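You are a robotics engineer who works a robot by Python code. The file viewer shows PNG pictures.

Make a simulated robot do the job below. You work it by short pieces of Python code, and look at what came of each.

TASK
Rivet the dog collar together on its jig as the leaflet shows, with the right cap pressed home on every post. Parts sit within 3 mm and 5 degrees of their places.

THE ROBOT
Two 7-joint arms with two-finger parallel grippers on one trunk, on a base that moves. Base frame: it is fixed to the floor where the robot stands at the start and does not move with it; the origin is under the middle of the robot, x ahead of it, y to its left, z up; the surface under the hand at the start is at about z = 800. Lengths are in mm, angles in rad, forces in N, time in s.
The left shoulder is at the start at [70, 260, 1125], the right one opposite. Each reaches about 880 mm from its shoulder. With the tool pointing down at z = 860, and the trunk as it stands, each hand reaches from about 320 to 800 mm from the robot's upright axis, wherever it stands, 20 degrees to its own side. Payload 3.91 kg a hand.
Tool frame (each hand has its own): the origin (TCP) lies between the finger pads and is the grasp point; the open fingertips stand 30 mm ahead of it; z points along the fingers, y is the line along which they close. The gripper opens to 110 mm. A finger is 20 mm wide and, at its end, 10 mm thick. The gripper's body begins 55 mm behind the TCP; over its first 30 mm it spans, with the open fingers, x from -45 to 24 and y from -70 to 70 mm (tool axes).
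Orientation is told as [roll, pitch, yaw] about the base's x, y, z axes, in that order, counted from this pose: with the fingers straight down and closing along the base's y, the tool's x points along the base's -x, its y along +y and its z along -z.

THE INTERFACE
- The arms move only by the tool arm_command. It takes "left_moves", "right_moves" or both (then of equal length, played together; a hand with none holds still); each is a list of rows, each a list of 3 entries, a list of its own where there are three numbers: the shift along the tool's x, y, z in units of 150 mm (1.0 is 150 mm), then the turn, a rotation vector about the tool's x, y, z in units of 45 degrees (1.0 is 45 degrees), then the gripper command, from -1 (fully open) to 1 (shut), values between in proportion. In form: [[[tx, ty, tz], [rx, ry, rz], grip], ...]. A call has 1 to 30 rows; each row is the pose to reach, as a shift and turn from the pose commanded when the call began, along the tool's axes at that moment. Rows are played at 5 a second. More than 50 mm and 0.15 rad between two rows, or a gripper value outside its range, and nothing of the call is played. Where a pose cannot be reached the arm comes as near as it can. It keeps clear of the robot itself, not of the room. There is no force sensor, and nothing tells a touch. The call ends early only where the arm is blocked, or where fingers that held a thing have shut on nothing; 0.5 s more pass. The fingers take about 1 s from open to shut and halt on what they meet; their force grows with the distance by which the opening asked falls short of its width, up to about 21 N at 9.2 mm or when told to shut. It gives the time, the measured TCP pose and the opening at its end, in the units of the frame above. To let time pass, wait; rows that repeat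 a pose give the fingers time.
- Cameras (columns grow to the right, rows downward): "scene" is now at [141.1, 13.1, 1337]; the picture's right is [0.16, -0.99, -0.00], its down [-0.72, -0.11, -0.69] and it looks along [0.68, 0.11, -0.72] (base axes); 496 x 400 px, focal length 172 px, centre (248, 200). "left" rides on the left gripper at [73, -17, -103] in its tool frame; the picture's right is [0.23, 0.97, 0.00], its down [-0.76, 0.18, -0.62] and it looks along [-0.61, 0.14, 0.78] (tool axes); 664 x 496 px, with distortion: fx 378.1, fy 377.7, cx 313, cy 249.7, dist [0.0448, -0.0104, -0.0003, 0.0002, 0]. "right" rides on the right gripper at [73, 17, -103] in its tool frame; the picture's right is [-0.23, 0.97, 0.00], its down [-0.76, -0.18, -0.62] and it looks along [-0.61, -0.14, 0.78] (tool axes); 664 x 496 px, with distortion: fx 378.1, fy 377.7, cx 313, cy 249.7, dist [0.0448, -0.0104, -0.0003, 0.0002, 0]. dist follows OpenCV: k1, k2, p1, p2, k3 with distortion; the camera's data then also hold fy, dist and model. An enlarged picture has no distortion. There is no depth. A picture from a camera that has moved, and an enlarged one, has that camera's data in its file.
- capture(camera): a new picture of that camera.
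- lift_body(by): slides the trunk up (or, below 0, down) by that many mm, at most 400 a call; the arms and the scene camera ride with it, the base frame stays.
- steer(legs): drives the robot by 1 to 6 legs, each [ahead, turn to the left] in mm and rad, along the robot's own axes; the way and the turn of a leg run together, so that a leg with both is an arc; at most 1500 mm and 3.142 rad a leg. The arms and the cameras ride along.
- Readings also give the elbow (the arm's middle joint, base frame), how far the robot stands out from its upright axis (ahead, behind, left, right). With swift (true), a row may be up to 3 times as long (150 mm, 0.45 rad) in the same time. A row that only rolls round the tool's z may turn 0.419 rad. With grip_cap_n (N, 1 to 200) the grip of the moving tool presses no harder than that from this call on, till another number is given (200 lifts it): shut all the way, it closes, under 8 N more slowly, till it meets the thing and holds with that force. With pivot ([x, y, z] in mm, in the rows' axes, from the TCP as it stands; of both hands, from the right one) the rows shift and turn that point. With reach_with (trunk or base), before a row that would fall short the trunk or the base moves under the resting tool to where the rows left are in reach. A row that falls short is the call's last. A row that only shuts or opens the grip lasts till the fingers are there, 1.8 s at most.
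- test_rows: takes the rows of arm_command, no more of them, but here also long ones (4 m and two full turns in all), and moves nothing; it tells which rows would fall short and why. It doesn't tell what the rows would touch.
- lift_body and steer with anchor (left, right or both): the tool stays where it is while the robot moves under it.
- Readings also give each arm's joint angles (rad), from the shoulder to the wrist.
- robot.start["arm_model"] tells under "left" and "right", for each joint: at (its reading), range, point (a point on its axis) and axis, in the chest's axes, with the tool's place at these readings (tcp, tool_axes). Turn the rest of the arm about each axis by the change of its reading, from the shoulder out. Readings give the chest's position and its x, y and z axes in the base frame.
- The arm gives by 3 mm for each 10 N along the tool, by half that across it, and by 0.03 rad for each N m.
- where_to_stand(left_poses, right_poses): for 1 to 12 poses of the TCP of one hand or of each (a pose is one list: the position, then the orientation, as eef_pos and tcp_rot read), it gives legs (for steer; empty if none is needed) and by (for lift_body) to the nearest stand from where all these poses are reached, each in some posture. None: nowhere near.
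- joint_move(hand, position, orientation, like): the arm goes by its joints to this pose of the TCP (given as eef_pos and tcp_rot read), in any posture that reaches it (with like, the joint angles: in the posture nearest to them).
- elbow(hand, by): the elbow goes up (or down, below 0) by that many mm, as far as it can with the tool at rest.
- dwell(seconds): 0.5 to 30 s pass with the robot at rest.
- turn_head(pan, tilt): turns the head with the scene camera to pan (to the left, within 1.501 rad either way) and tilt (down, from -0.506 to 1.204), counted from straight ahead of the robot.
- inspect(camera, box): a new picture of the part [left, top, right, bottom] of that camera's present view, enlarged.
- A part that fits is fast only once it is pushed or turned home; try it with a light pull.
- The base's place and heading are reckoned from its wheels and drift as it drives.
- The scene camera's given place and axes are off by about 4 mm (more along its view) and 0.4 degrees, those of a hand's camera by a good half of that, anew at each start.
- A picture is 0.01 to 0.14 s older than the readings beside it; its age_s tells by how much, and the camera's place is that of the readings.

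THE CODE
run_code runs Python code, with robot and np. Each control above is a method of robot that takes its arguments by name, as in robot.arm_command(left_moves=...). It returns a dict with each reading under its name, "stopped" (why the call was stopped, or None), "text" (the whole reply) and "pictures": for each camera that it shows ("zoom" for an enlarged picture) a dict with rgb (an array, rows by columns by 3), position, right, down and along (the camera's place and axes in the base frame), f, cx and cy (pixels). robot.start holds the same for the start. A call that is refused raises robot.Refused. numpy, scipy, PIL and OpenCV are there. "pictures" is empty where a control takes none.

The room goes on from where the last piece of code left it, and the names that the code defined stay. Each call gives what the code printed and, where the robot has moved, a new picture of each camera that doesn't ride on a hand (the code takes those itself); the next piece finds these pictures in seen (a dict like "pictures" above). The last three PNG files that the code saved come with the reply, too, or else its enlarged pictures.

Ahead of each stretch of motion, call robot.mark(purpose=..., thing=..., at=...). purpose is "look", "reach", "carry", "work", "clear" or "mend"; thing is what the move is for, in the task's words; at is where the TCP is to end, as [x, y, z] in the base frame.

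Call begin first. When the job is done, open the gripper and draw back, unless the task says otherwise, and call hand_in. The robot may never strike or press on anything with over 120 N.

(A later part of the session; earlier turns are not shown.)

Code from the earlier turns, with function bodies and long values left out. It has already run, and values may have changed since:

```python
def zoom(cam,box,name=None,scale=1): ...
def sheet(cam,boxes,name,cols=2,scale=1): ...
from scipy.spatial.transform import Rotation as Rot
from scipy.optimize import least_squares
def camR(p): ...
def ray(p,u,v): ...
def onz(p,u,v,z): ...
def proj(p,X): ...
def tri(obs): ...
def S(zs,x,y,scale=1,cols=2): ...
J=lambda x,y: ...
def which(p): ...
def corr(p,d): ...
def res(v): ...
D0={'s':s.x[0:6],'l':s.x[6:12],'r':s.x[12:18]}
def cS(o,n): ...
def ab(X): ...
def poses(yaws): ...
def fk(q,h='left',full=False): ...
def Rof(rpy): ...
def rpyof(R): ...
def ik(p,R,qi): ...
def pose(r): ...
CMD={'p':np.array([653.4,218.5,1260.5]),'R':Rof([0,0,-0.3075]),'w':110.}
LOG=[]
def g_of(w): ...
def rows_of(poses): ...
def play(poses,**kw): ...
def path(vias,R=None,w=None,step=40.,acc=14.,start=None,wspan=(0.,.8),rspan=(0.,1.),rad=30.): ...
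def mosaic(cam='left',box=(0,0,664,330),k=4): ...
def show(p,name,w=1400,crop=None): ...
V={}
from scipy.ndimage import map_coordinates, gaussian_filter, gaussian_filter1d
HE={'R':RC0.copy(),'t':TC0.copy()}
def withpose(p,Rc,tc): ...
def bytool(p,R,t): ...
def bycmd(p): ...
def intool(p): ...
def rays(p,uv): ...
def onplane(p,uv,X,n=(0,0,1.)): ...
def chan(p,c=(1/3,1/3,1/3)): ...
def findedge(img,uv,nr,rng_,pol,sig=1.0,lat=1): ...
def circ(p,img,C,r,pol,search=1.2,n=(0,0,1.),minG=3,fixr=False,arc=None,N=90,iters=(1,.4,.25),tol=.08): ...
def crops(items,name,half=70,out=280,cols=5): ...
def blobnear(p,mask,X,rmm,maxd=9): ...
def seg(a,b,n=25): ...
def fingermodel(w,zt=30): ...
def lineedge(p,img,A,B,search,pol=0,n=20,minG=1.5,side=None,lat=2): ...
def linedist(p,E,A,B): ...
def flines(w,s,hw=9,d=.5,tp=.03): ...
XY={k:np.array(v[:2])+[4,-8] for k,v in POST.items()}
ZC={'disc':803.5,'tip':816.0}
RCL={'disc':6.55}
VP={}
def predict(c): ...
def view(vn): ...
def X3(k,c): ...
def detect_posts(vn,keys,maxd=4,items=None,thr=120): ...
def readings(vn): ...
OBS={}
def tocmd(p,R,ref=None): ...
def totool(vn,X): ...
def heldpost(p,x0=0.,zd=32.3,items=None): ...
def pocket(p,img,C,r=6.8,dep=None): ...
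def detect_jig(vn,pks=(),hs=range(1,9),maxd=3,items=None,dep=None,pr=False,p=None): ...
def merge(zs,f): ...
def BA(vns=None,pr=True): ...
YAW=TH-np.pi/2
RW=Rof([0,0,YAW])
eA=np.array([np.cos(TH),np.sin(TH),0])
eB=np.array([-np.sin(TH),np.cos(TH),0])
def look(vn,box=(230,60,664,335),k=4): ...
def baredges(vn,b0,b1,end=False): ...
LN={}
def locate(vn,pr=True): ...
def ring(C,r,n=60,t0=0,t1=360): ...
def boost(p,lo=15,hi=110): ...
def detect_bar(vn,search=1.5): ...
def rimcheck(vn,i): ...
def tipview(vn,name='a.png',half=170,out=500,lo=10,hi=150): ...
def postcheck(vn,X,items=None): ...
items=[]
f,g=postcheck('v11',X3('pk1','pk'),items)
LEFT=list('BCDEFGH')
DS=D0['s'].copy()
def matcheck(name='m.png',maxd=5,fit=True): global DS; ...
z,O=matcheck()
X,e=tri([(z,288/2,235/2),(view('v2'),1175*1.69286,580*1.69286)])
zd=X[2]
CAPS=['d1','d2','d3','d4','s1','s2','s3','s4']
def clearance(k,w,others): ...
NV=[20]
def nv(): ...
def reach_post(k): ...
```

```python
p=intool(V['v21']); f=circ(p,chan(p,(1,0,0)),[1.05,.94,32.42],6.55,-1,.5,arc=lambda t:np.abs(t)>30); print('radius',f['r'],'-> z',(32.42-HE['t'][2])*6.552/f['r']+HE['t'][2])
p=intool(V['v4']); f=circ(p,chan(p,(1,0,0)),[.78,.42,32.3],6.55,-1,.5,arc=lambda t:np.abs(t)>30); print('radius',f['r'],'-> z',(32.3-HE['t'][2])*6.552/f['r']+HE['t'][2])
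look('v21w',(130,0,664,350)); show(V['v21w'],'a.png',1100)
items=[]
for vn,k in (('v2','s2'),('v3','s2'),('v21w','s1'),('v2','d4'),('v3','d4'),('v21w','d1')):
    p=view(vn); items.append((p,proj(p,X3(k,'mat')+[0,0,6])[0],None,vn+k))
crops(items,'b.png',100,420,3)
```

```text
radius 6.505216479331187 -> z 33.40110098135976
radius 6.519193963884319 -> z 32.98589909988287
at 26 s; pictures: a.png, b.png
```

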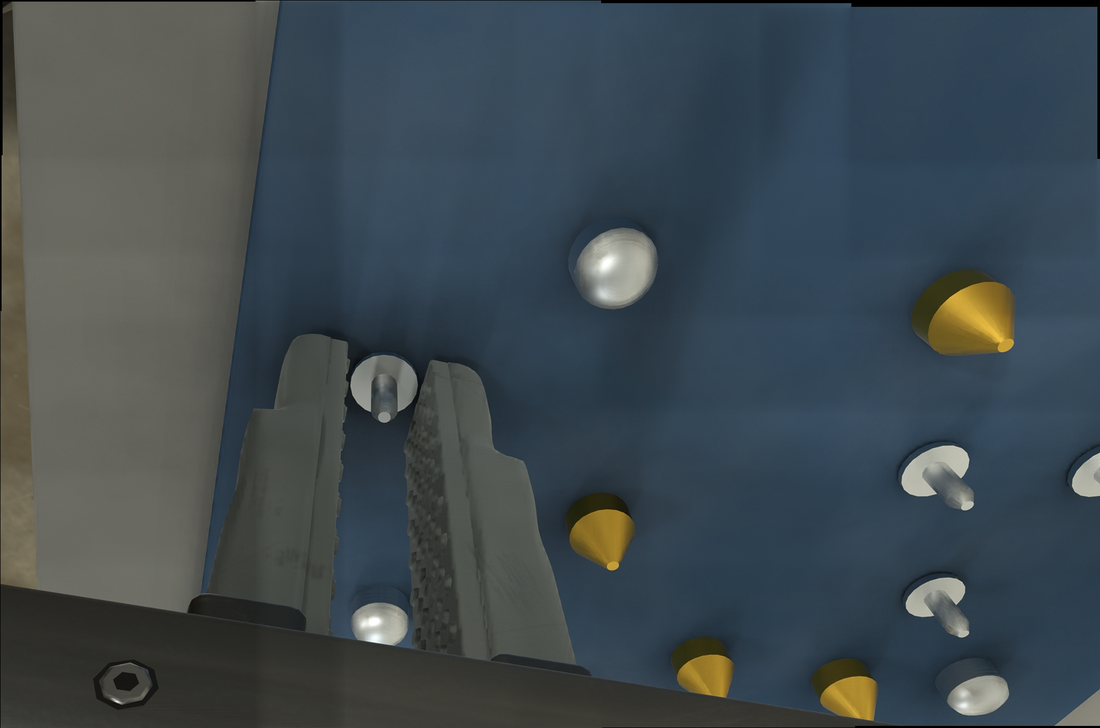

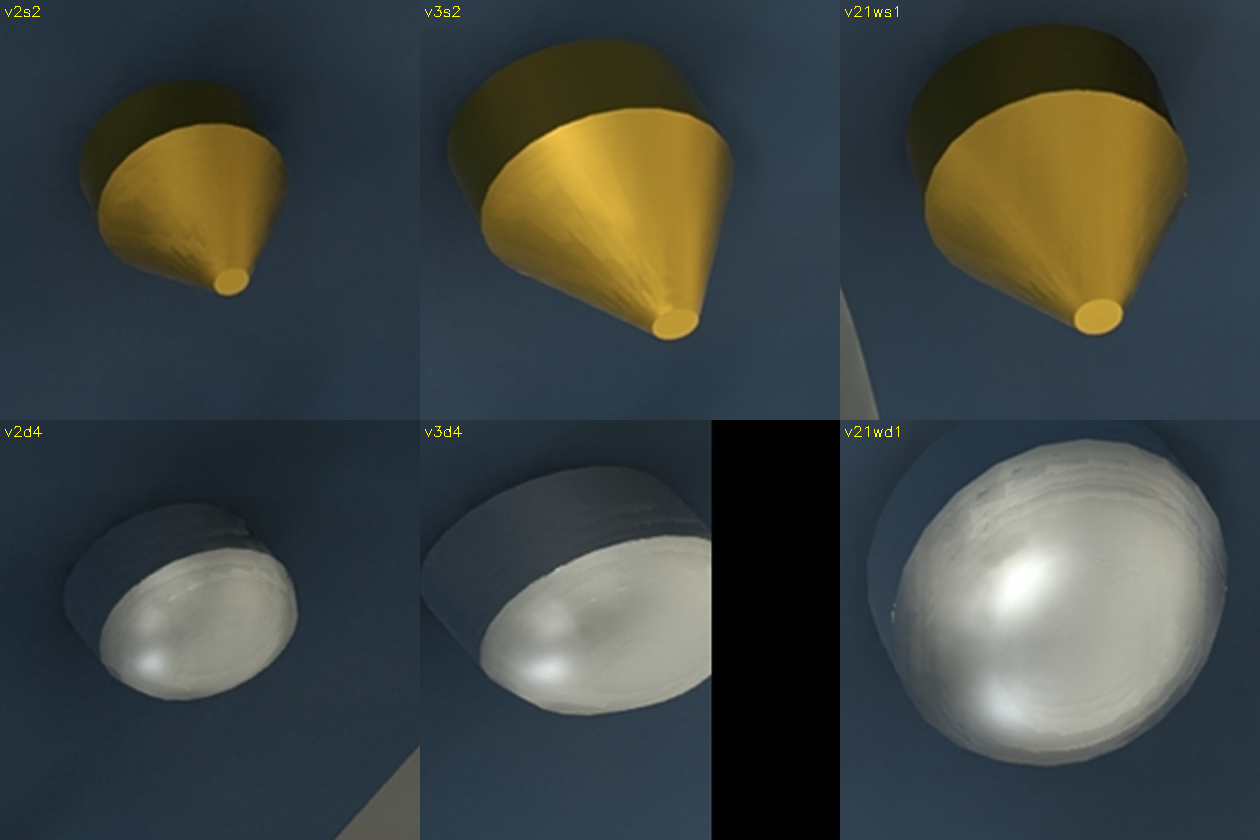

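```python
ZC.update(ssh=809.8,dsh=810.5); RF={'ssh':7.0,'dsh':6.9,'stip':1.25}
def gridfind(p,img,X,r,pol,maxd,arc=None,st=.4,dr=.45,cl=25):
    e1=X-p['position']; e1[2]=0; e1/=np.linalg.norm(e1); e2=np.cross([0,0,1.],e1); t=np.linspace(-180,180,36,endpoint=False)
    if arc is not None: t=t[arc(t)]
    U=np.cos(np.radians(t))[:,None]*e1+np.sin(np.radians(t))[:,None]*e2
    gs=np.arange(-maxd,maxd+.01,st); Cs=np.array([X+[a,b,0] for a in gs for b in gs])
    def smp(rr):
        uv=proj(p,(Cs[:,None]+rr*U[None]).reshape(-1,3)); return map_coordinates(img,[uv[:,1]-.5,uv[:,0]-.5],order=1,mode='nearest').reshape(len(Cs),-1)
    sc=np.clip(pol*(smp(r+dr)-smp(r-dr)),-cl/2,cl).mean(1); return Cs[sc.argmax()],sc.max()
def inview(p,X,m=0):
    c=proj(p,X)[0]; H,W=p['rgb'].shape[:2]; return ((X-p['position'])@camR(p)[:,2]>0) and m<c[0]<W-m and m<c[1]<H-m
def detect_caps(vn,keys,maxd=3,items=None,free=False,pr=False):
    p=view(vn); img=chan(p,(1,0,0)); O=OBS.setdefault(vn,{})
    for k in keys:
        c=k[0]+'sh'; X=X3(k,c); arc=lambda t:np.abs(t)>95
        if not inview(p,X,40): continue
        C,sc=gridfind(p,img,X,RF[c],-1,maxd,arc)
        if sc<12: continue
        f=circ(p,img,C,RF[c],-1,.8,arc=arc,fixr=not free,N=120,minG=2)
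        if f is None or f['q']<.75: continue
        f['rd']=0; f['sig']=.8 if c=='ssh' else 1.5; O[k,c]=f; E=f['E']; g=None
        if c=='ssh':
            g=circ(p,img,np.r_[f['C'][:2],ZC['stip']],RF['stip'],-1,.7,N=36,tol=.05,fixr=not free,minG=1.5)
            if g and g['q']>.7: g['rd']=0; O[k,'stip']=g; E=np.vstack([E,g['E']])
        if pr: print(vn,k,f['C'],round(f['r'],2),round(f['q'],2),(g['C'],round(g['r'],2)) if g else '')
        if items is not None: items.append((p,f['uv'],E,vn+k))
detect_posts('v21w','BEFG'); locate('v21w'); items=[]
for vn in ('v1','v2','v3','v21w'): detect_caps(vn,CAPS,items=items,free=True,pr=True)
crops(items,'a.png',90,200,6)
```

```text
v21w n 6 0 chi2 6.0 dev [-0.51 -0.98  0.23 -0.26  4.44  4.41] pose [584.16 -57.88 838.4 ] [-3.94 -0.28  2.93]
v1 d3 [761.02 -71.77 810.5 ] 6.99 1.0 
v1 d4 [749.1   22.86 810.5 ] 7.03 1.0 
v1 s1 [642.39 -67.88 809.8 ] 6.79 0.88 (array([642.51, -68.53, 819.42]), np.float64(1.23))
v1 s2 [673.43   0.96 809.8 ] 7.07 1.0 (array([673.6 ,   0.75, 819.42]), np.float64(1.24))
v1 s3 [692.41 -95.36 809.8 ] 7.04 1.0 (array([692.64, -95.76, 819.42]), np.float64(1.23))
v1 s4 [731.54 -86.36 809.8 ] 7.06 1.0 (array([731.82, -86.75, 819.42]), np.float64(1.24))
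v2 d4 [748.68  22.83 810.5 ] 7.02 1.0 
v2 s1 [642.3  -68.17 809.8 ] 7.03 0.82 (array([642.6 , -68.59, 819.42]), np.float64(1.23))
v2 s2 [673.36   0.98 809.8 ] 7.04 1.0 (array([673.73,   0.73, 819.42]), np.float64(1.24))
v3 s2 [673.25   1.   809.8 ] 7.03 1.0 (array([673.77,   0.69, 819.42]), np.float64(1.24))
v21w d1 [611.56 -18.11 810.5 ] 7.2 0.91 
v21w d2 [ 609.58 -112.79  810.5 ] 6.96 1.0 
v21w d3 [760.32 -71.85 810.5 ] 7.02 1.0 
v21w s1 [642.33 -68.22 809.8 ] 7.05 1.0 (array([642.66, -68.51, 819.42]), np.float64(1.24))
v21w s2 [673.38   0.92 809.8 ] 7.05 1.0 (array([673.81,   0.88, 819.42]), np.float64(1.23))
v21w s3 [692.36 -95.41 809.8 ] 7.05 1.0 
v21w s4 [731.46 -86.39 809.8 ] 7.05 1.0
at 26 s; pictures: a.png
```

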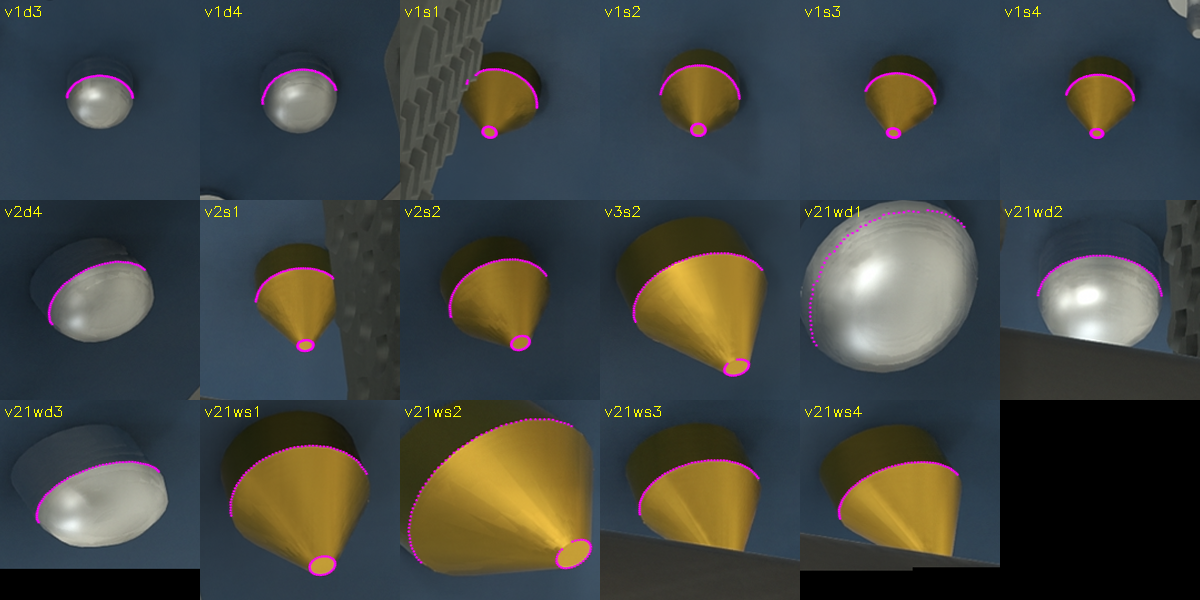

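```python
RF.update(ssh=7.05,dsh=7.03,stip=1.24); ZC.update(stip=819.85,dsh=810.0)
for vn in ('v1','v2','v3','v21w'):
    for kk in [kk for kk in OBS[vn] if kk[0] in CAPS]: del OBS[vn][kk]
    detect_caps(vn,CAPS)
OBS['v1'].pop(('s1','ssh'),None)
MAPV=['v0','v1','v2','v3','v21w','v6','v7','s0']
BA(MAPV)
def grasp_post(k,d):
    sh=RW@np.array([d[0]-.4,d[1]*.8,0]); ps=[(CMD['p']+sh,CMD['R'],CMD['w'])] if np.linalg.norm(sh)>.6 else []
    r=play(ps+[((ps[0][0] if ps else CMD['p']),CMD['R'],0.)],grip_cap_n=10)
    vn=nv(); look(vn,(60,0,664,345)); LEFT.remove(k); detect_posts(vn,LEFT); detect_caps(vn,CAPS); locate(vn)
    zd=totool(vn,X3(k,'disc'))[2]; items=[]; h,g=heldpost(mosaic(box=(258,145,368,227),k=6),0,zd,items); crops(items,'b.png',130,400); print('held',h)
    return h if (3<r['left_gripper_width']<5 and g['q']>.5 and abs(h[0]-g['C'][0])<.4) else None
held=grasp_post('B',totool('v21w',X3('B','disc')))
```

```text
v0 12 px 0.05 dev [ 0.54 -0.22  0.17 -2.58  0.37 -0.02] rdg [-1.1  -0.5  -0.07]
v1 19 px 0.07 dev [ 0.01  0.22  0.16  1.05 -2.04 -2.53] rdg [-0.23  0.22 -0.58]
v2 19 px 0.04 dev [-0.13  0.27 -0.2   1.23 -2.88  0.87] rdg [ 0.7  -0.42  0.43]
v3 7 px 0.07 dev [ 0.31  0.3  -0.08  1.14  0.42  1.06] rdg [-0.51  0.24  0.17]
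v21w 15 px 0.05 dev [-0.41 -0.77  0.13 -0.02  3.13  4.08] rdg [ 0.52  0.7  -0.29]
v6 6 px 0.08 dev [-0.57  0.58 -0.51 -0.55 -0.32 -0.49] rdg [ 0.11 -0.05  0.16]
v7 5 px 0.06 dev [ 0.25 -0.43 -0.15  0.03 -1.38 -0.9 ] rdg [ 0.41 -0.19  0.17]
s0 16 px 0.06 dev [-1.66  0.95  0.47 -0.06 -3.15 -5.12] rdg [-87.22  84.95 -66.96]
spacing [31.93 52.86 31.93 52.86 31.93 52.86 31.92] [31.92 52.87 31.93 52.86 31.93 52.86 31.92]
G [-2.16 -0.97  0.18] [ 1.82  0.69 -0.28] Z {'disc': 805.94, 'dsh': 809.86, 'hole': 816.83, 'pk': 822.31, 'ssh': 809.86, 'stip': 819.93, 'tip': 817.74} R {'disc': 6.548, 'hole': 2.887, 'pk': 6.804}
t 26.9 cmd [587.33 -55.49 838.59] err [-2.23 -0.71  0.61] rot(mrad) [ 0.99  5.42 -1.33] w 4.0 
v22 n 12 0 chi2 44.1 dev [-0.48 -0.28  0.38 -1.21  5.74 -3.26] pose [584.6  -56.69 838.69] [-6.07 -1.18 -4.61]
held: tip [ 0.22  0.6  20.96] 0.39 disc x -0.33 17
held [-0.33  0.6  32.76]
at 27 s; pictures: scene, b.png
```

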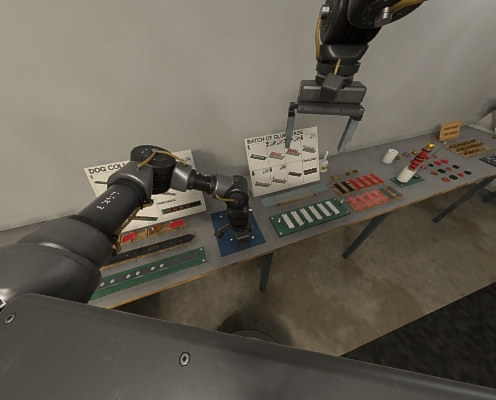

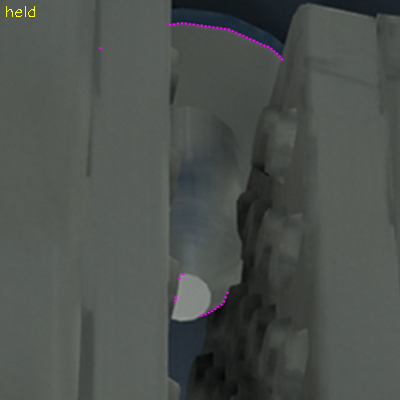

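```python
def heldpost(p,x0=0.,zd=32.3,items=None):
    q=intool(p); img=chan(q,(1,0,0))
    t=np.radians(np.linspace(-2,24,20)); U=np.c_[np.cos(t),np.sin(t),0*t]; C=np.array([x0,.05,zd])
    uv=proj(q,C+6.55*U); nr=proj(q,C+6.65*U)-uv; nr/=np.linalg.norm(nr,axis=1)[:,None]
    E,gg=findedge(img,uv,nr,1.6*q['f']/152,-1); Q=onplane(q,E,C); xd=np.median(Q[:,0]-np.sqrt(6.55**2-(Q[:,1]-.05)**2))
    C,sc=gridfind(q,img,np.array([xd,.05,zd-11.8]),1.16,-1,.4,st=.1,dr=.15)
    g=circ(q,img,C,1.16,-1,.25,N=36,tol=.04,fixr=True,minG=1.)
    print('held: tip',g['C'],round(g['q'],2),'disc x',round(xd,2))
    if items is not None: items.append((q,g['uv']-[0,60],np.vstack([E,g['E']]),'held'))
    return np.array([xd,g['C'][1],zd]),g
def resid(vn):
    p=view(vn); print({k[0]+k[1]:(proj(p,X3(*k))[0]-f['uv']).round(1).tolist() for k,f in OBS[vn].items()})
resid('v22')
look('v22',(60,0,664,345)); detect_posts('v22',LEFT); detect_caps('v22',CAPS); locate('v22'); resid('v22')
items=[]; held,g=heldpost(mosaic(box=(258,145,368,227),k=6),0,totool('v22',X3('B','disc'))[2],items); crops(items,'b.png',130,400)
```

```text
{'Edisc': [0.0, -0.1], 'Etip': [-0.0, -0.1], 'Fdisc': [-0.0, 0.0], 'Ftip': [-0.1, -0.0], 'd1dsh': [8.2, 9.0], 'd3dsh': [0.4, 0.3], 's1ssh': [0.0, 0.1], 's1stip': [-0.2, 0.0], 's2ssh': [0.3, -0.1], 's2stip': [0.0, -0.1], 's3ssh': [0.1, 0.2], 's4ssh': [0.1, 0.3]}
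v22 n 12 0 chi2 44.0 dev [-0.48 -0.28  0.38 -1.22  5.75 -3.25] pose [584.6  -56.69 838.69] [-6.08 -1.19 -4.6 ]
{'Edisc': [0.0, -0.1], 'Etip': [0.0, -0.1], 'Fdisc': [-0.0, 0.0], 'Ftip': [-0.1, -0.0], 'd1dsh': [8.1, 9.0], 'd3dsh': [0.4, 0.3], 's1ssh': [0.0, 0.1], 's1stip': [-0.2, 0.0], 's2ssh': [0.3, -0.0], 's2stip': [0.0, -0.1], 's3ssh': [0.1, 0.2], 's4ssh': [0.1, 0.3]}
held: tip [-0.19 -0.04 20.96] 0.64 disc x -0.24
at 27 s; pictures: b.png
```

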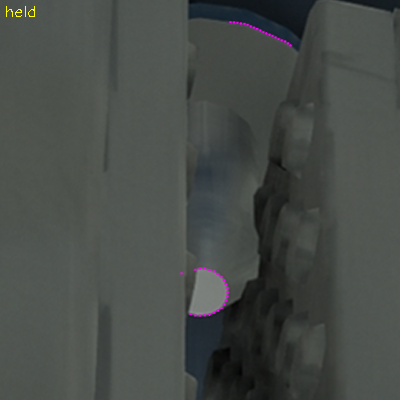

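```python
def jiglook(i,held,pr=True):
    vn=nv(); look(vn,(230,0,664,335)); detect_jig(vn); detect_bar(vn)
    if i>1 and ('q%d'%(i-1)) in XY:
        f,g=postcheck(vn,X3('q%d'%(i-1),'qd'))
        if f and f['q']>.7: f['rd']=0; f['sig']=.8; OBS[vn]['q%d'%(i-1),'qd']=f
    c2=locate(vn); e=totool(vn,X3('pk%d'%i,'pk'))-held; rc=rimcheck(vn,i)
    print('pocket in tool',e,'rim',rc); return vn,e,c2,rc
ZC['qd']=ZC['pk']-.3
def notepost(vn,i):
    items=[]; f,g=postcheck(vn,X3('pk%d'%i,'qd'),items); XY['q%d'%i]=f['C'][:2]; o=X3('pk%d'%i,'qd')
    print('placed',i,f['C']-o,round(f['q'],2),g['C']-o,round(g['q'],2)); crops(items,'c.png',150,400)
    return np.linalg.norm(f['C']-o)<.45 and np.linalg.norm((f['C']-g['C'])[:2])<.2
locate('v11'); notepost('v11',1)
def carry_post(i,held):
    X=X3('pk%d'%i,'pk')+[0,0,3.2]-RW@held; robot.mark(purpose='carry',thing='rivet post',at=(X-[0,0,3.4]).round().tolist())
    p,R=tocmd(X,RW); top=max(CMD['p'][2]+44,p[2]+26)
    r=play(path([np.r_[CMD['p'][:2],top],np.r_[p[:2],top],p],R,step=46,acc=11,rad=24))
    return jiglook(i,held)
def seat_post(i,held,e):
    p1=CMD['p']+RW@np.array([e[0],e[1],max(0,e[2]-2.3)]); p2=CMD['p']+RW@np.array([e[0],e[1],e[2]+.05])
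    r=play([(p1,CMD['R'],0.),((p1+p2)/2,CMD['R'],0.),(p2,CMD['R'],0.)])
    o=jiglook(i,held); tipview(o[0],'b.png',out=400); return o
def release_post(i,held):
    robot.mark(purpose='clear',thing='rivet post',at=predict(CMD)[1].round().tolist())
    r=play([(CMD['p'],CMD['R'],14.)]); vn=jiglook(i,held)[0]; return notepost(vn,i)
vn,e,c2,rc=carry_post(2,held); tipview(vn,out=400)
if c2<25 and abs(rc)<.2 and np.linalg.norm(e[:2])<2.5: seat_post(2,held,e)
```

```text
v11 n 3 3 chi2 3.3 dev [ 0.11 -0.41 -0.05 -1.86  0.58  2.53] pose [472.07 536.3  854.12] [-2.54 -1.51  3.49]
placed 1 [0.11 0.28 0.  ] 0.91 [ 0.1   0.31 11.8 ] 1.0
t 31.0 cmd [480.27 505.65 857.45] err [-2.67 -1.05  0.35] rot(mrad) [ 1.81  5.79 -2.68] w 4.0 
v23 n 5 3 chi2 13.1 dev [ 0.43 -0.65 -0.35 -0.53  3.82 -3.09] pose [478.62 504.06 857.92] [-3.85  0.23 -3.09]
pocket in tool [ 0.71 -0.16  2.85] rim -0.01
t 31.9 cmd [479.98 506.32 854.55] err [-1.28  1.48  1.05] rot(mrad) [ 0.25  3.44 -2.68] w 4.0 
v24 n 5 3 chi2 10.9 dev [ 0.61 -0.53  0.4  -0.95  2.74 -2.2 ] pose [478.5  504.86 855.77] [-2.87 -0.39 -2.2 ]
pocket in tool [-0.07 -0.23  0.7 ] rim -0.43
at 32 s; pictures: scene, c.png, a.png, b.png
```

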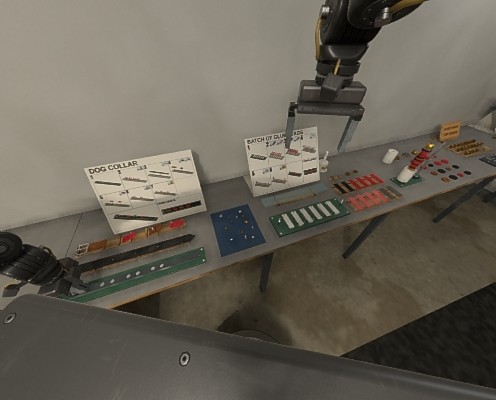

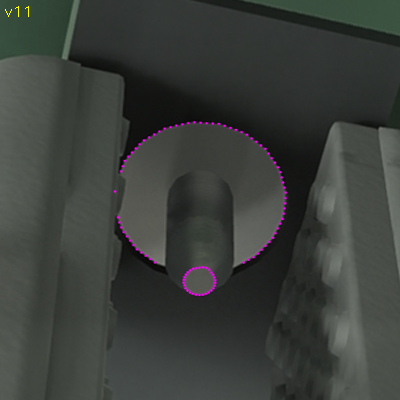

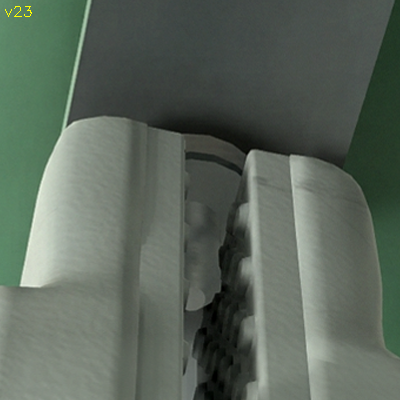

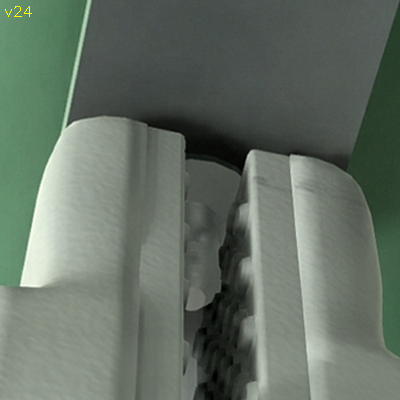

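```python
def release_post(i,held,e=None):
    ps=[]; p=CMD['p']
    if e is not None and e[2]>.35: p=p+RW@np.array([e[0]*.7,e[1]*.7,e[2]]); play([(p,CMD['R'],0.)])
    robot.mark(purpose='clear',thing='rivet post',at=predict(CMD)[1].round().tolist())
    r=play([(p,CMD['R'],14.)]); vn=jiglook(i,held)[0]; return notepost(vn,i)
def matok(k):
    z,O=matcheck(); return k in O and np.linalg.norm(onplane(z,O[k]['uv'],X3(k,'disc'))[0]-X3(k,'disc'))<1
ok=release_post(2,held,np.array([-.07,-.23,.7]))
if ok and matok('C'):
    d=reach_post('C')
    if d is not None and np.abs(d[:2]).max()<2.5: held=grasp_post('C',d)
```

```text
t 32.5 cmd [479.83 506.24 853.85] err [-2.13 -0.44  0.35] rot(mrad) [ 0.25  3.44 -2.68] w 4.0 
t 33.2 cmd [479.83 506.24 853.85] err [-2.03 -0.24  0.25] rot(mrad) [-0.15  5.4  -2.69] w 14.0 
v25 n 5 3 chi2 11.6 dev [ 0.27 -0.73  0.03 -0.84  3.29 -2.36] pose [478.02 504.58 854.71] [-3.39 -0.18 -2.36]
pocket in tool [ 0.11  0.31 -0.36] rim -0.25
placed 2 [-0.36 -0.09  0.  ] 0.83 [-0.4  -0.08 11.8 ] 1.0
mat: {'C': 0.0, 'D': 0.0, 'E': 0.1, 'F': 0.1, 'G': 0.0, 'H': 0.0}
t 37.4 cmd [615.79 -80.63 838.65] err [-2.99 -1.67 -1.95] rot(mrad) [ 4.33 -0.65  0.38] w 14.0 
post in tool [ 0.69  0.49 20.58] 0.97 1.0 [ 0.64  0.51 32.38]
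t 39.1 cmd [615.79 -80.63 838.65] err [-2.59 -1.67 -1.65] rot(mrad) [ 1.39  3.86 -2.63] w 4.0 
v27 n 14 0 chi2 123.0 dev [ 0.28 -0.41  0.56  0.69  3.69 -4.02] pose [613.82 -81.98 838.87] [-3.3   0.19 -5.07]
held: tip [ 0.16 -0.01 21.13] 0.64 disc x 0.14
held [ 0.14 -0.01 32.93]
at 39 s; pictures: scene, m.png, a.png, b.png
```

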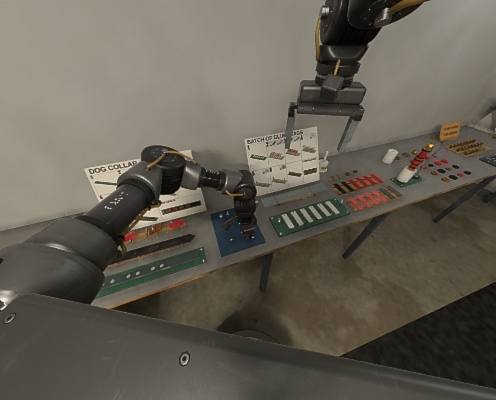

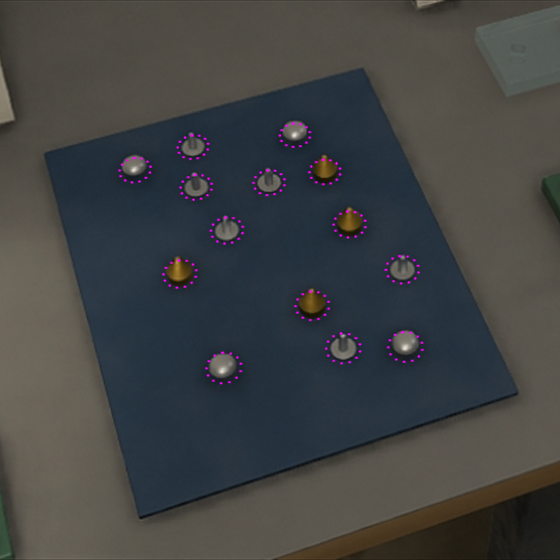

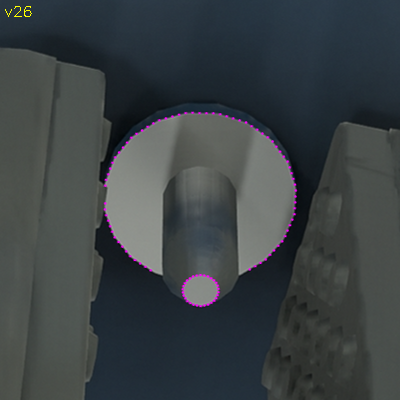

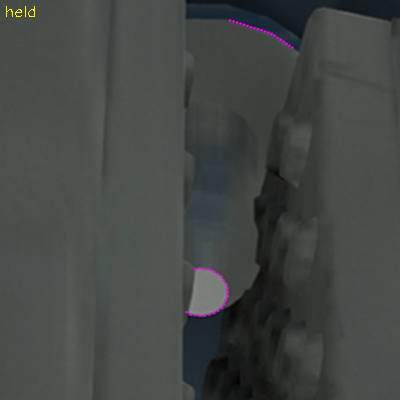

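```python
resid('v27')
OBS['v21w'].pop(('d1','dsh'),None); MAPV+=['v22','v27']; BA(MAPV,pr=False); resid('v27')
held,g=heldpost(mosaic(box=(258,145,368,227),k=6),0,totool('v27',X3('C','disc'))[2])
def put(i,held):
    vn,e,c2,rc=carry_post(i,held); tipview(vn,out=400)
    if not(c2<40 and abs(rc)<.2 and np.linalg.norm(e[:2])<2.5): return False
    vn,e,c2,rc=seat_post(i,held,e)
    if not(e[2]<1.0 and np.linalg.norm(e[:2])<.45): return False
    return release_post(i,held,e)
ok=put(3,held); print(ok)
```

```text
{'Edisc': [0.1, -0.0], 'Etip': [0.1, 0.1], 'Fdisc': [0.0, 0.1], 'Ftip': [-0.1, 0.1], 'd1dsh': [-8.5, -32.9], 'd3dsh': [0.2, 0.2], 's1ssh': [0.1, -0.1], 's1stip': [0.2, 0.1], 's2ssh': [-0.2, -0.2], 's2stip': [-0.1, 0.0], 's3ssh': [0.2, 0.1], 's3stip': [0.1, -0.0], 's4ssh': [0.0, 0.2], 's4stip': [-0.2, -0.1]}
G [-2.22 -1.19  0.17] [ 1.64  1.58 -0.8 ] Z {'disc': 805.83, 'dsh': 808.99, 'hole': 816.82, 'pk': 822.33, 'ssh': 809.75, 'stip': 819.83, 'tip': 817.63} R {'disc': 6.547, 'hole': 2.887, 'pk': 6.805}
{'Edisc': [0.0, 0.0], 'Etip': [0.1, 0.1], 'Fdisc': [-0.0, 0.0], 'Ftip': [-0.1, -0.0], 'd1dsh': [-4.8, -3.4], 'd3dsh': [-0.4, 0.3], 's1ssh': [0.1, -0.2], 's1stip': [0.3, 0.1], 's2ssh': [-0.2, -0.1], 's2stip': [0.1, 0.1], 's3ssh': [0.1, 0.0], 's3stip': [0.1, -0.0], 's4ssh': [0.1, 0.1], 's4stip': [-0.1, -0.1]}
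held: tip [ 0.21 -0.03 21.06] 0.64 disc x 0.18
t 43.0 cmd [490.79 453.49 857.63] err [-2.39 -1.69  1.27] rot(mrad) [ 1.64  6.67 -4.2 ] w 4.0 
v28 n 5 2 chi2 9.7 dev [ 0.24 -1.09  0.37  1.81  2.05 -3.34] pose [489.01 451.3  858.77] [-1.65  2.18 -3.34]
pocket in tool [1.03 0.04 3.58] rim -0.02
t 43.9 cmd [490.62 454.51 854.01] err [-2.72 -1.11  0.49] rot(mrad) [ 0.07  4.32 -4.2 ] w 4.0 
v29 n 5 2 chi2 7.4 dev [ 0.5  -0.97  0.34  0.98  0.58 -2.22] pose [489.1  452.45 855.11] [-0.37  1.08 -2.22]
pocket in tool [-0.03 -0.32 -0.09] rim -0.08
t 44.7 cmd [490.62 454.51 854.01] err [-2.92 -1.01  0.19] rot(mrad) [-0.33  6.28 -4.21] w 13.8 
v30 n 5 2 chi2 7.4 dev [ 0.38 -0.87 -0.02  1.06  2.06 -1.84] pose [488.98 452.54 854.74] [-1.81  1.45 -1.84]
pocket in tool [-0.16 -0.18 -0.45] rim -0.09
placed 3 [-0.26  0.02  0.  ] 0.83 [-0.31  0.02 11.8 ] 1.0
True
at 45 s; pictures: scene, a.png, b.png, c.png
```

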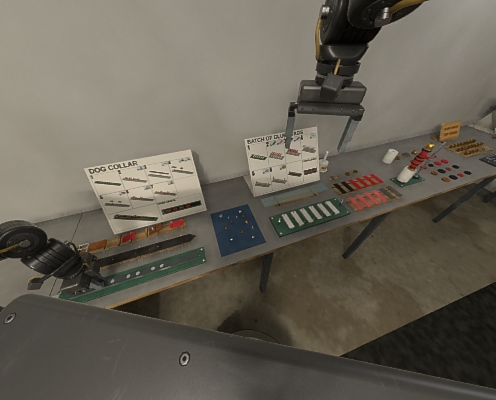

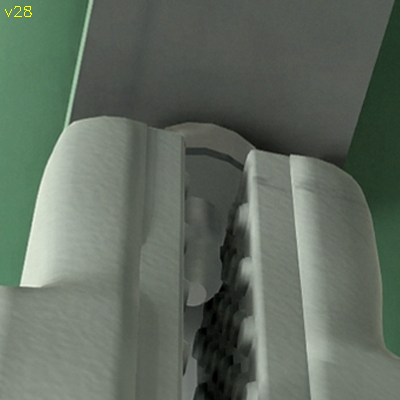

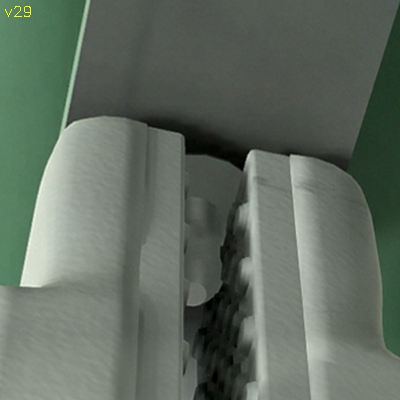

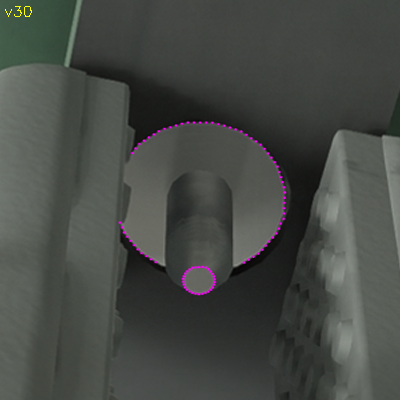

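```python
for vn in MAPV:
    for kk in [kk for kk in OBS[vn] if kk[1]=='dsh']: del OBS[vn][kk]
BA(MAPV,pr=False); ZC['dsh']=ZC['ssh']; ZC['mat']=ZC['disc']-1.45
def grasp_post(k,d):
    sh=RW@np.array([d[0]-.4,d[1]*.8,0]); ps=[(CMD['p']+sh,CMD['R'],CMD['w'])] if np.linalg.norm(sh)>.7 else []
    r=play(ps+[((ps[0][0] if ps else CMD['p']),CMD['R'],0.)],grip_cap_n=10)
    vn=nv(); look(vn,(0,0,664,345)); LEFT.remove(k); detect_posts(vn,LEFT); detect_caps(vn,[c for c in CAPS if c[0]=='s']); c2=locate(vn)
    zd=totool(vn,X3(k,'disc'))[2]; items=[]; h,g=heldpost(mosaic(box=(258,145,368,227),k=6),0,zd,items); crops(items,'b.png',130,400); print('held',h)
    return h if (3<r['left_gripper_width']<5 and g['q']>.5 and abs(h[0]-g['C'][0])<.4 and c2<40 and len(OBS[vn])>=4) else None
def reach_post(k):
    X=X3(k,'disc')+[0,0,32.1]; robot.mark(purpose='reach',thing='rivet post',at=X.round().tolist())
    p,R=tocmd(X+[0.2,.6,0],RW)
    r=play(path([CMD['p']+[0,0,42],p+[0,0,52],p],R,14,step=46,acc=12,rad=27))
    vn=nv(); look(vn,(258,145,368,227),6); items=[]; f,g=postcheck(vn,X3(k,'disc'),items); R_,t_=predict(CMD)
    if not items: show(V[vn],'a.png',600); return None
    crops(items,'a.png',200,400); d=R_.T@(g['C']-t_); print('post in tool',d,round(f['q'],2),round(g['q'],2))
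    return d if (f['q']>.6 and g['q']>.7 and not r['stopped']) else None
def seat_post(i,held,e):
    p1=CMD['p']+RW@np.array([e[0]-.04,e[1]-.12,max(0,e[2]-2.3)]); p2=CMD['p']+RW@np.array([e[0]-.04,e[1]-.12,e[2]+.1])
    r=play([(p1,CMD['R'],0.),((p1+p2)/2,CMD['R'],0.),(p2,CMD['R'],0.)])
    o=jiglook(i,held); tipview(o[0],'b.png',out=400); return o
def cycle(k,i):
    global held
    if not matok(k): print('post not at its place'); return False
    d=reach_post(k)
    if d is None or np.abs(d[:2]).max()>2.5: print('not between fingers'); return False
    held=grasp_post(k,d)
    if held is None: print('grip unsure'); return False
    return put(i,held)
print(cycle('E',4))
```

```text
G [-2.21 -1.19  0.18] [ 1.66  1.43 -0.81] Z {'disc': 805.87, 'hole': 816.82, 'pk': 822.33, 'ssh': 809.76, 'stip': 819.84, 'tip': 817.67} R {'disc': 6.547, 'hole': 2.887, 'pk': 6.805}
mat: {'D': 0.0, 'E': 0.1, 'F': 0.1, 'G': 0.0, 'H': 0.0}
t 48.6 cmd [701.1  -25.22 838.31] err [-1.3  -0.58 -0.21] rot(mrad) [ 0.49  2.21 -3.21] w 13.8 
post in tool [ 0.16 -1.29 20.3 ] 0.67 1.0
t 50.0 cmd [700.13 -25.66 838.31] err [-2.73 -0.94  0.29] rot(mrad) [-2.26  5.74 -4.23] w 4.0 
v32 n 8 0 chi2 6.3 dev [ 0.54  0.04  0.49 -1.3   4.75 -4.29] pose [698.25 -26.85 838.46] [-4.91 -0.35 -4.29]
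held: tip [-0.92  0.08 20.79] 0.64 disc x -0.93
held [-0.93  0.08 32.59]
t 54.1 cmd [496.8  423.26 857.43] err [-1.9  -1.26  0.77] rot(mrad) [-2.26  5.74 -4.23] w 4.0 
v33 n 5 2 chi2 10.1 dev [ 0.97 -1.22  0.24 -0.14  3.76 -1.8 ] pose [495.74 420.94 858.36] [-3.72  0.61 -1.8 ]
pocket in tool [ 1.37 -0.57  3.44] rim -0.12
t 55.0 cmd [495.86 424.43 853.89] err [-1.26 -0.33  0.91] rot(mrad) [-2.26  5.74 -4.23] w 4.0 
v34 n 5 2 chi2 9.9 dev [ 0.96 -1.3   0.51 -0.55  3.23 -1.59] pose [494.78 422.04 855.09] [-3.28  0.09 -1.59]
pocket in tool [0.12 0.12 0.17] rim -0.46
t 55.8 cmd [495.86 424.43 853.89] err [-2.06 -1.23 -0.29] rot(mrad) [-1.66 -2.3  -2.21] w 14.0 
v35 n 5 2 chi2 6.0 dev [ 0.97 -1.17  0.1  -2.04 -1.59 -1.68] pose [494.79 422.16 854.68] [ 1.16 -2.31 -1.68]
pocket in tool [ 0.08 -0.06 -0.24] rim -0.18
placed 4 [ 0.29 -0.08  0.  ] 0.89 [ 0.3  -0.11 11.8 ] 1.0
True
at 56 s; pictures: scene, a.png, b.png, c.png
```

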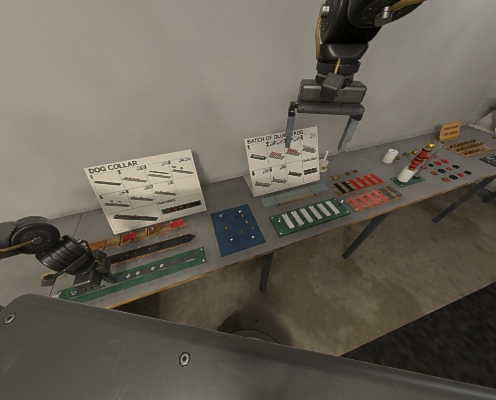

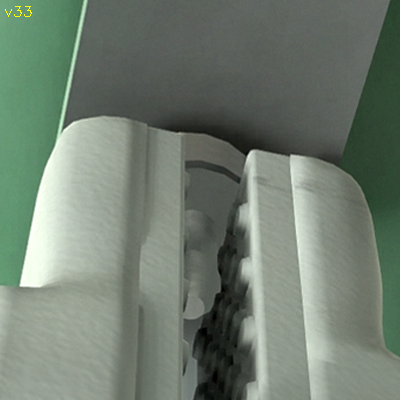

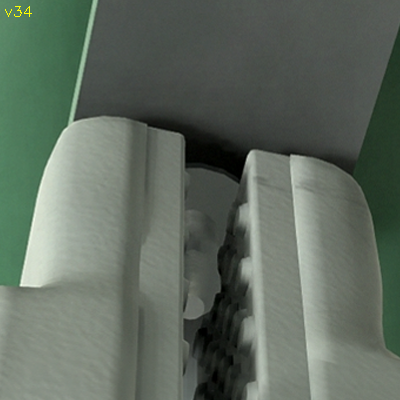

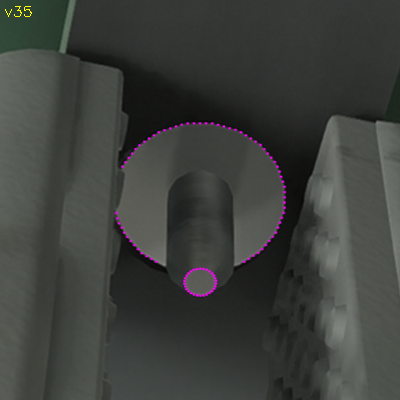

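```python
def carry_post(i,held):
    X=X3('pk%d'%i,'pk')+[0,0,3.2]-RW@held; robot.mark(purpose='carry',thing='rivet post',at=(X-[0,0,3.4]).round().tolist())
    p,R=tocmd(X+.9*eB-.2*eA,RW); top=max(CMD['p'][2]+44,p[2]+26)
    r=play(path([np.r_[CMD['p'][:2],top],np.r_[p[:2],top],p],R,step=46,acc=11,rad=24))
    return jiglook(i,held)
ok=cycle('H',5); print(ok)
if ok: print(cycle('G',6))
```

```text
mat: {'D': 0.0, 'F': 0.1, 'G': 0.1, 'H': 0.1}
t 60.4 cmd [764.11 -10.2  838.38] err [-1.71 -0.3   0.72] rot(mrad) [ 0.1  -0.92 -2.21] w 14.0 
post in tool [-0.03 -1.55 20.3 ] 0.65 1.0
t 62.0 cmd [762.97 -10.87 838.38] err [ 0.03 -0.93 -0.68] rot(mrad) [-3.44  1.41  4.78] w 3.9 
v37 n 8 0 chi2 10.8 dev [ 1.4  -0.34  1.41 -1.38 -0.32  3.92] pose [761.96 -12.5  839.38] [ 0.03 -1.42  3.92]
held: tip [-0.7   0.06 21.71] 0.61 disc x -0.62
held [-0.62  0.06 33.51]
t 65.7 cmd [507.01 372.   858.44] err [-3.31  1.7   0.86] rot(mrad) [-2.46  1.61  4.78] w 3.9 
v38 n 5 2 chi2 14.6 dev [0.12 0.45 1.01 0.37 2.55 6.59] pose [505.05 371.33 860.05] [-2.42  0.87  6.59]
pocket in tool [-1.35  0.08  4.21] rim -0.17
t 67.2 cmd [507.24 370.63 854.13] err [-1.54 -0.33  0.77] rot(mrad) [-2.86  3.57  4.78] w 3.9 
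v39 n 5 2 chi2 17.6 dev [ 0.69 -0.89  0.83  0.3   2.8   7.21] pose [505.85 368.63 855.55] [-2.68  0.86  7.21]
pocket in tool [ 1.46 -0.15 -0.29] rim -0.38
False
at 67 s; pictures: scene, m.png, a.png, b.png
```

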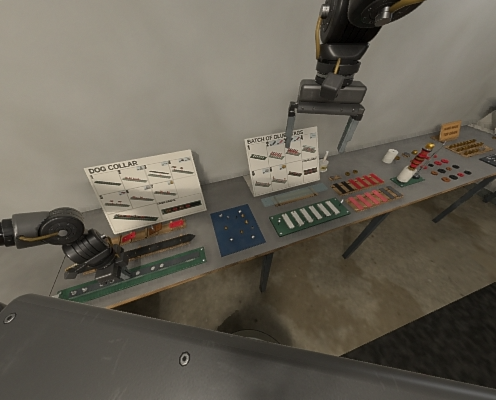

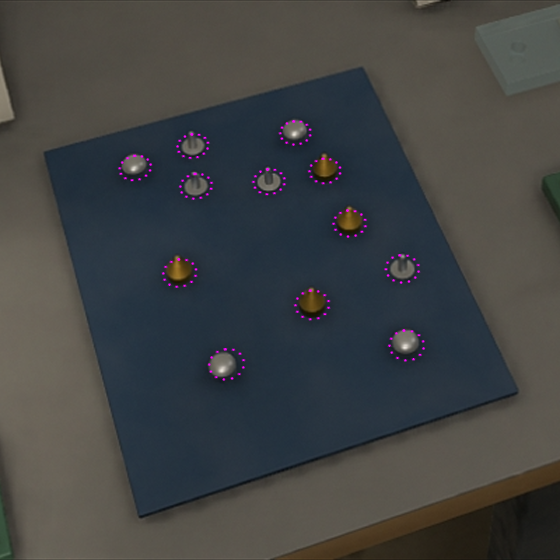

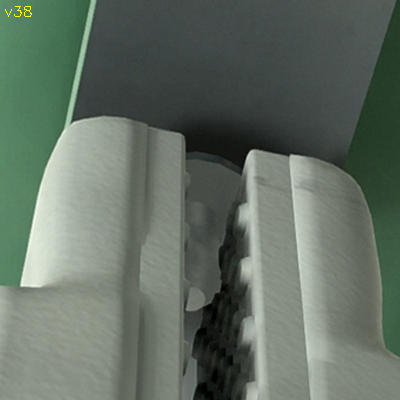

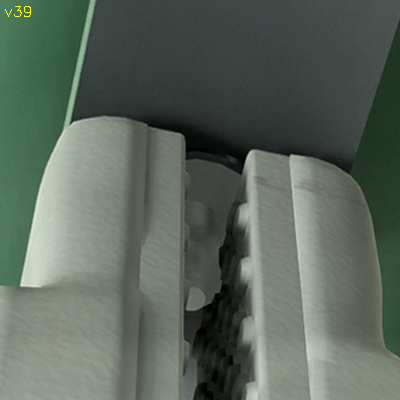

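```python
vn,e,c2,rc=jiglook(5,held)
items=[]; h,g=heldpost(mosaic(box=(258,145,368,227),k=6),held[0],held[2],items); crops(items,'a.png',130,400)
robot.mark(purpose='mend',thing='rivet post',at=[506,370,856])
r=play([(CMD['p']+RW@np.array([e[0],e[1],-.2]),CMD['R'],0.)])
vn,e,c2,rc=jiglook(5,held); tipview(vn,'b.png',out=400)
```

```text
v40 n 5 2 chi2 17.0 dev [ 0.69 -0.89  0.82  0.31  2.81  7.22] pose [505.85 368.63 855.55] [-2.69  0.87  7.22]
pocket in tool [ 1.47 -0.16 -0.29] rim -0.36
held: tip [-0.6   0.07 21.71] 0.61 disc x -0.54
t 67.6 cmd [506.8  372.03 854.33] err [ 0.1  -1.83 -0.63] rot(mrad) [-3.44  1.42  0.78] w 3.9 
v41 n 5 2 chi2 19.6 dev [ 1.43 -1.39  0.09 -0.33  3.38  6.68] pose [506.15 369.54 855.02] [-3.38  0.35  6.68]
pocket in tool [ 0.65 -0.61 -0.82] rim -0.28
at 68 s; pictures: scene, a.png, b.png
```

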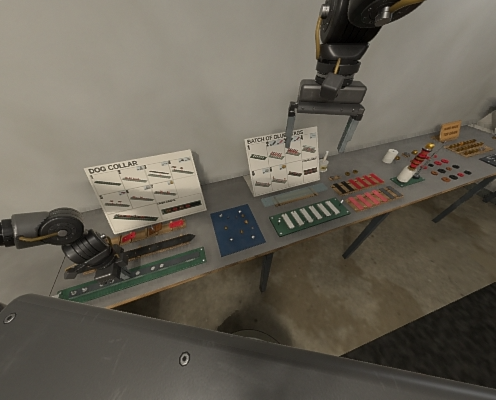

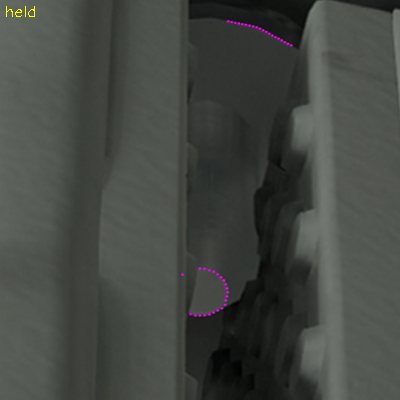

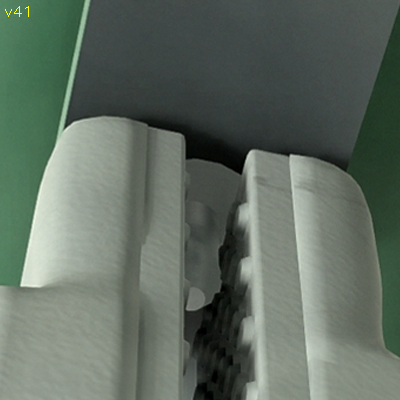

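```python
def locate(vn,pr=True):
    p=V[vn]; O=OBS[vn]; X=np.array([X3(k,c) for k,c in O]).reshape(-1,3); uv=np.array([f['uv'] for f in O.values()]).reshape(-1,2); R0,t0=predict(p['cmd'])
    rr=[(i,f['rd'],RCL[c]) for i,((k,c),f) in enumerate(O.items()) if c in RCL and f.get('rd',0)>0]; sg=np.array([f.get('sig',.3) for f in O.values()])[:,None]*.5
    def f(d):
        q=bytool(p,Rot.from_rotvec(d[3:]*1e-3).as_matrix()@R0,t0+d[:3])
        return np.concatenate([((proj(q,X)-uv)/sg).ravel()]+[linedist(q,E,A,B)/np.sqrt(len(E))/.4 for E,A,B in LN.get(vn,[])]+[[(rd*np.linalg.norm(X[i]-q['position'])-r)/.03 for i,rd,r in rr],d[:3]/1.3,d[3:]/[3,5,7.]])
    s=least_squares(f,np.zeros(6)); s=least_squares(f,s.x,loss='soft_l1',f_scale=2.5); d=s.x; VP[vn]=(Rot.from_rotvec(d[3:]*1e-3).as_matrix()@R0,t0+d[:3])
    if pr: print(vn,'n',len(X),len(LN.get(vn,[])),'chi2',round(2*s.cost,1),'dev',d,'pose',VP[vn][1],1e3*(rpyof(VP[vn][0])-[0,0,YAW]),'sd',np.sqrt(np.diag(np.linalg.inv(s.jac.T@s.jac)))[:3])
    return 2*s.cost
for v in ('v37','v38','v39','v41'):
    locate(v); resid(v)
    if v!='v37': print('   ',totool(v,X3('pk5','pk'))-held)
for v,c in (('v21',[1.05,.94]),('v26',[.64,.5]),('v31',[.16,-1.29]),('v36',[0,-1.55])):
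    p=intool(V[v]); f=circ(p,chan(p,(1,0,0)),c+[32.2],6.55,-1,.5,arc=lambda t:np.abs(t)>30); print(v,'radius',f['r'],f['q'],'-> z',(32.2-HE['t'][2])*6.515/f['r']+HE['t'][2])
for l in LOG[-9:]: print(l['r']['time'],l['r']['chest position'],l['r']['trunk travel left (down, up)'],l['r']['robot x, y, heading'],l['r']['left_joint angles'])
```

```text
v37 n 8 0 chi2 19.3 dev [ 1.39 -0.34  1.41 -1.46 -0.45  4.01] pose [761.95 -12.49 839.38] [ 0.15 -1.52  4.01] sd [0.02 0.02 0.04]
{'Fdisc': [-0.2, 0.1], 'Ftip': [0.2, 0.1], 'Gdisc': [-0.3, 0.0], 'Gtip': [0.1, -0.0], 's2ssh': [0.5, -0.6], 's2stip': [-0.0, 0.0], 's3ssh': [-0.1, -0.4], 's4ssh': [0.5, -0.3]}
v38 n 5 2 chi2 17.0 dev [ 0.2   0.48  1.41 -0.22  5.97  6.67] pose [505.14 371.37 860.45] [-5.89  0.99  6.67] sd [0.05 0.05 0.19]
{'h4hole': [0.1, -0.1], 'h5hole': [0.2, -0.3], 'h6hole': [-0.1, -0.1], 'h7hole': [-0.4, 0.3], 'q4qd': [-0.0, 0.4]}
    [-1.37  0.12  4.61]
v39 n 5 2 chi2 20.8 dev [ 0.76 -0.87  1.22 -0.22  6.23  7.36] pose [505.93 368.66 855.94] [-6.15  1.04  7.36] sd [0.04 0.05 0.18]
{'h4hole': [0.1, -0.1], 'h5hole': [0.2, -0.4], 'h6hole': [-0.0, -0.1], 'h7hole': [-0.5, 0.4], 'q4qd': [0.0, 0.5]}
    [ 1.45 -0.12  0.1 ]
v41 n 5 2 chi2 23.7 dev [ 1.51 -1.36  0.5  -0.94  7.1   6.81] pose [506.23 369.57 855.43] [-7.14  0.5   6.81] sd [0.04 0.05 0.18]
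{'h4hole': [0.1, -0.1], 'h5hole': [0.2, -0.4], 'h6hole': [-0.1, -0.1], 'h7hole': [-0.5, 0.4], 'q4qd': [0.1, 0.6]}
    [ 0.63 -0.57 -0.4 ]
v21 radius 6.49472880573182 1.0 -> z 32.62510865428949
v26 radius 6.490347931186692 1.0 -> z 32.71732923833157
v31 radius 6.474464710153014 0.7466666666666667 -> z 33.05272902714823
v36 radius 6.47607520259753 0.6933333333333334 -> z 33.018645934710705
50.0 [88.3, -14.3, 1261.5] [-770.0, 170.0] [81.0, -11.5, -0.305] [1.466, 0.251, -1.988, 1.213, -1.114, 0.052, 1.497]
54.1 [88.4, -14.1, 1261.4] [-770.0, 170.0] [81.0, -11.5, -0.305] [1.504, 1.606, -2.089, 2.082, -1.04, -0.272, 0.904]
55.0 [88.3, -14.2, 1261.4] [-770.0, 170.0] [81.1, -11.5, -0.305] [1.496, 1.604, -2.096, 2.077, -1.023, -0.274, 0.895]
55.8 [88.4, -14.1, 1261.4] [-770.0, 170.0] [81.0, -11.5, -0.305] [1.492, 1.607, -2.098, 2.079, -1.012, -0.281, 0.892]
60.4 [88.3, -14.2, 1261.6] [-770.0, 170.0] [81.1, -11.5, -0.305] [1.442, 0.176, -2.016, 0.834, -1.122, 0.201, 1.239]
62.0 [88.3, -14.4, 1261.6] [-770.0, 170.0] [81.0, -11.5, -0.305] [1.442, 0.175, -2.012, 0.834, -1.126, 0.202, 1.244]
65.7 [88.0, -14.0, 1261.5] [-770.0, 170.0] [81.0, -11.5, -0.305] [1.452, 1.48, -2.037, 2.155, -1.065, -0.321, 1.103]
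67.2 [88.2, -14.0, 1261.5] [-770.0, 170.0] [81.1, -11.5, -0.305] [1.438, 1.466, -2.04, 2.149, -1.049, -0.328, 1.108]
67.6 [88.2, -14.2, 1261.5] [-770.0, 170.0] [81.0, -11.5, -0.305] [1.436, 1.468, -2.04, 2.145, -1.045, -0.326, 1.1]
at 68 s; pictures: none, as the robot has not moved
```

```python
r=play([(CMD['p']+RW@np.array([.45,-.5,-.1]),CMD['R'],0.)])
vn,e,c2,rc=jiglook(5,held); tipview(vn,'b.png',out=400)
if np.linalg.norm(e[:2])<.7: print(release_post(5,held))
```

```text
t 68.0 cmd [506.22 372.38 854.43] err [-2.32 -2.18 -0.33] rot(mrad) [-1.48  1.81  4.78] w 3.9 
v42 n 5 2 chi2 22.2 dev [ 1.24 -1.7   0.9  -1.03  5.83  7.36] pose [505.38 369.57 855.93] [-5.92  0.16  7.36] sd [0.04 0.05 0.18]
pocket in tool [0.47 0.22 0.09] rim -0.58
t 68.8 cmd [506.22 372.38 854.43] err [-2.22 -2.18  0.77] rot(mrad) [-1.88  3.77  4.78] w 13.9 
v43 n 5 2 chi2 22.2 dev [ 0.27 -1.44  0.99 -0.96  6.57  7.52] pose [504.41 369.83 856.02] [-6.62  0.38  7.52] sd [0.04 0.05 0.18]
pocket in tool [0.01 1.15 0.18] rim -0.47
placed 5 [-0.04 -0.36  0.  ] 1.0 [ 0.02 -0.42 11.8 ] 1.0
True
at 69 s; pictures: scene, b.png, c.png
```

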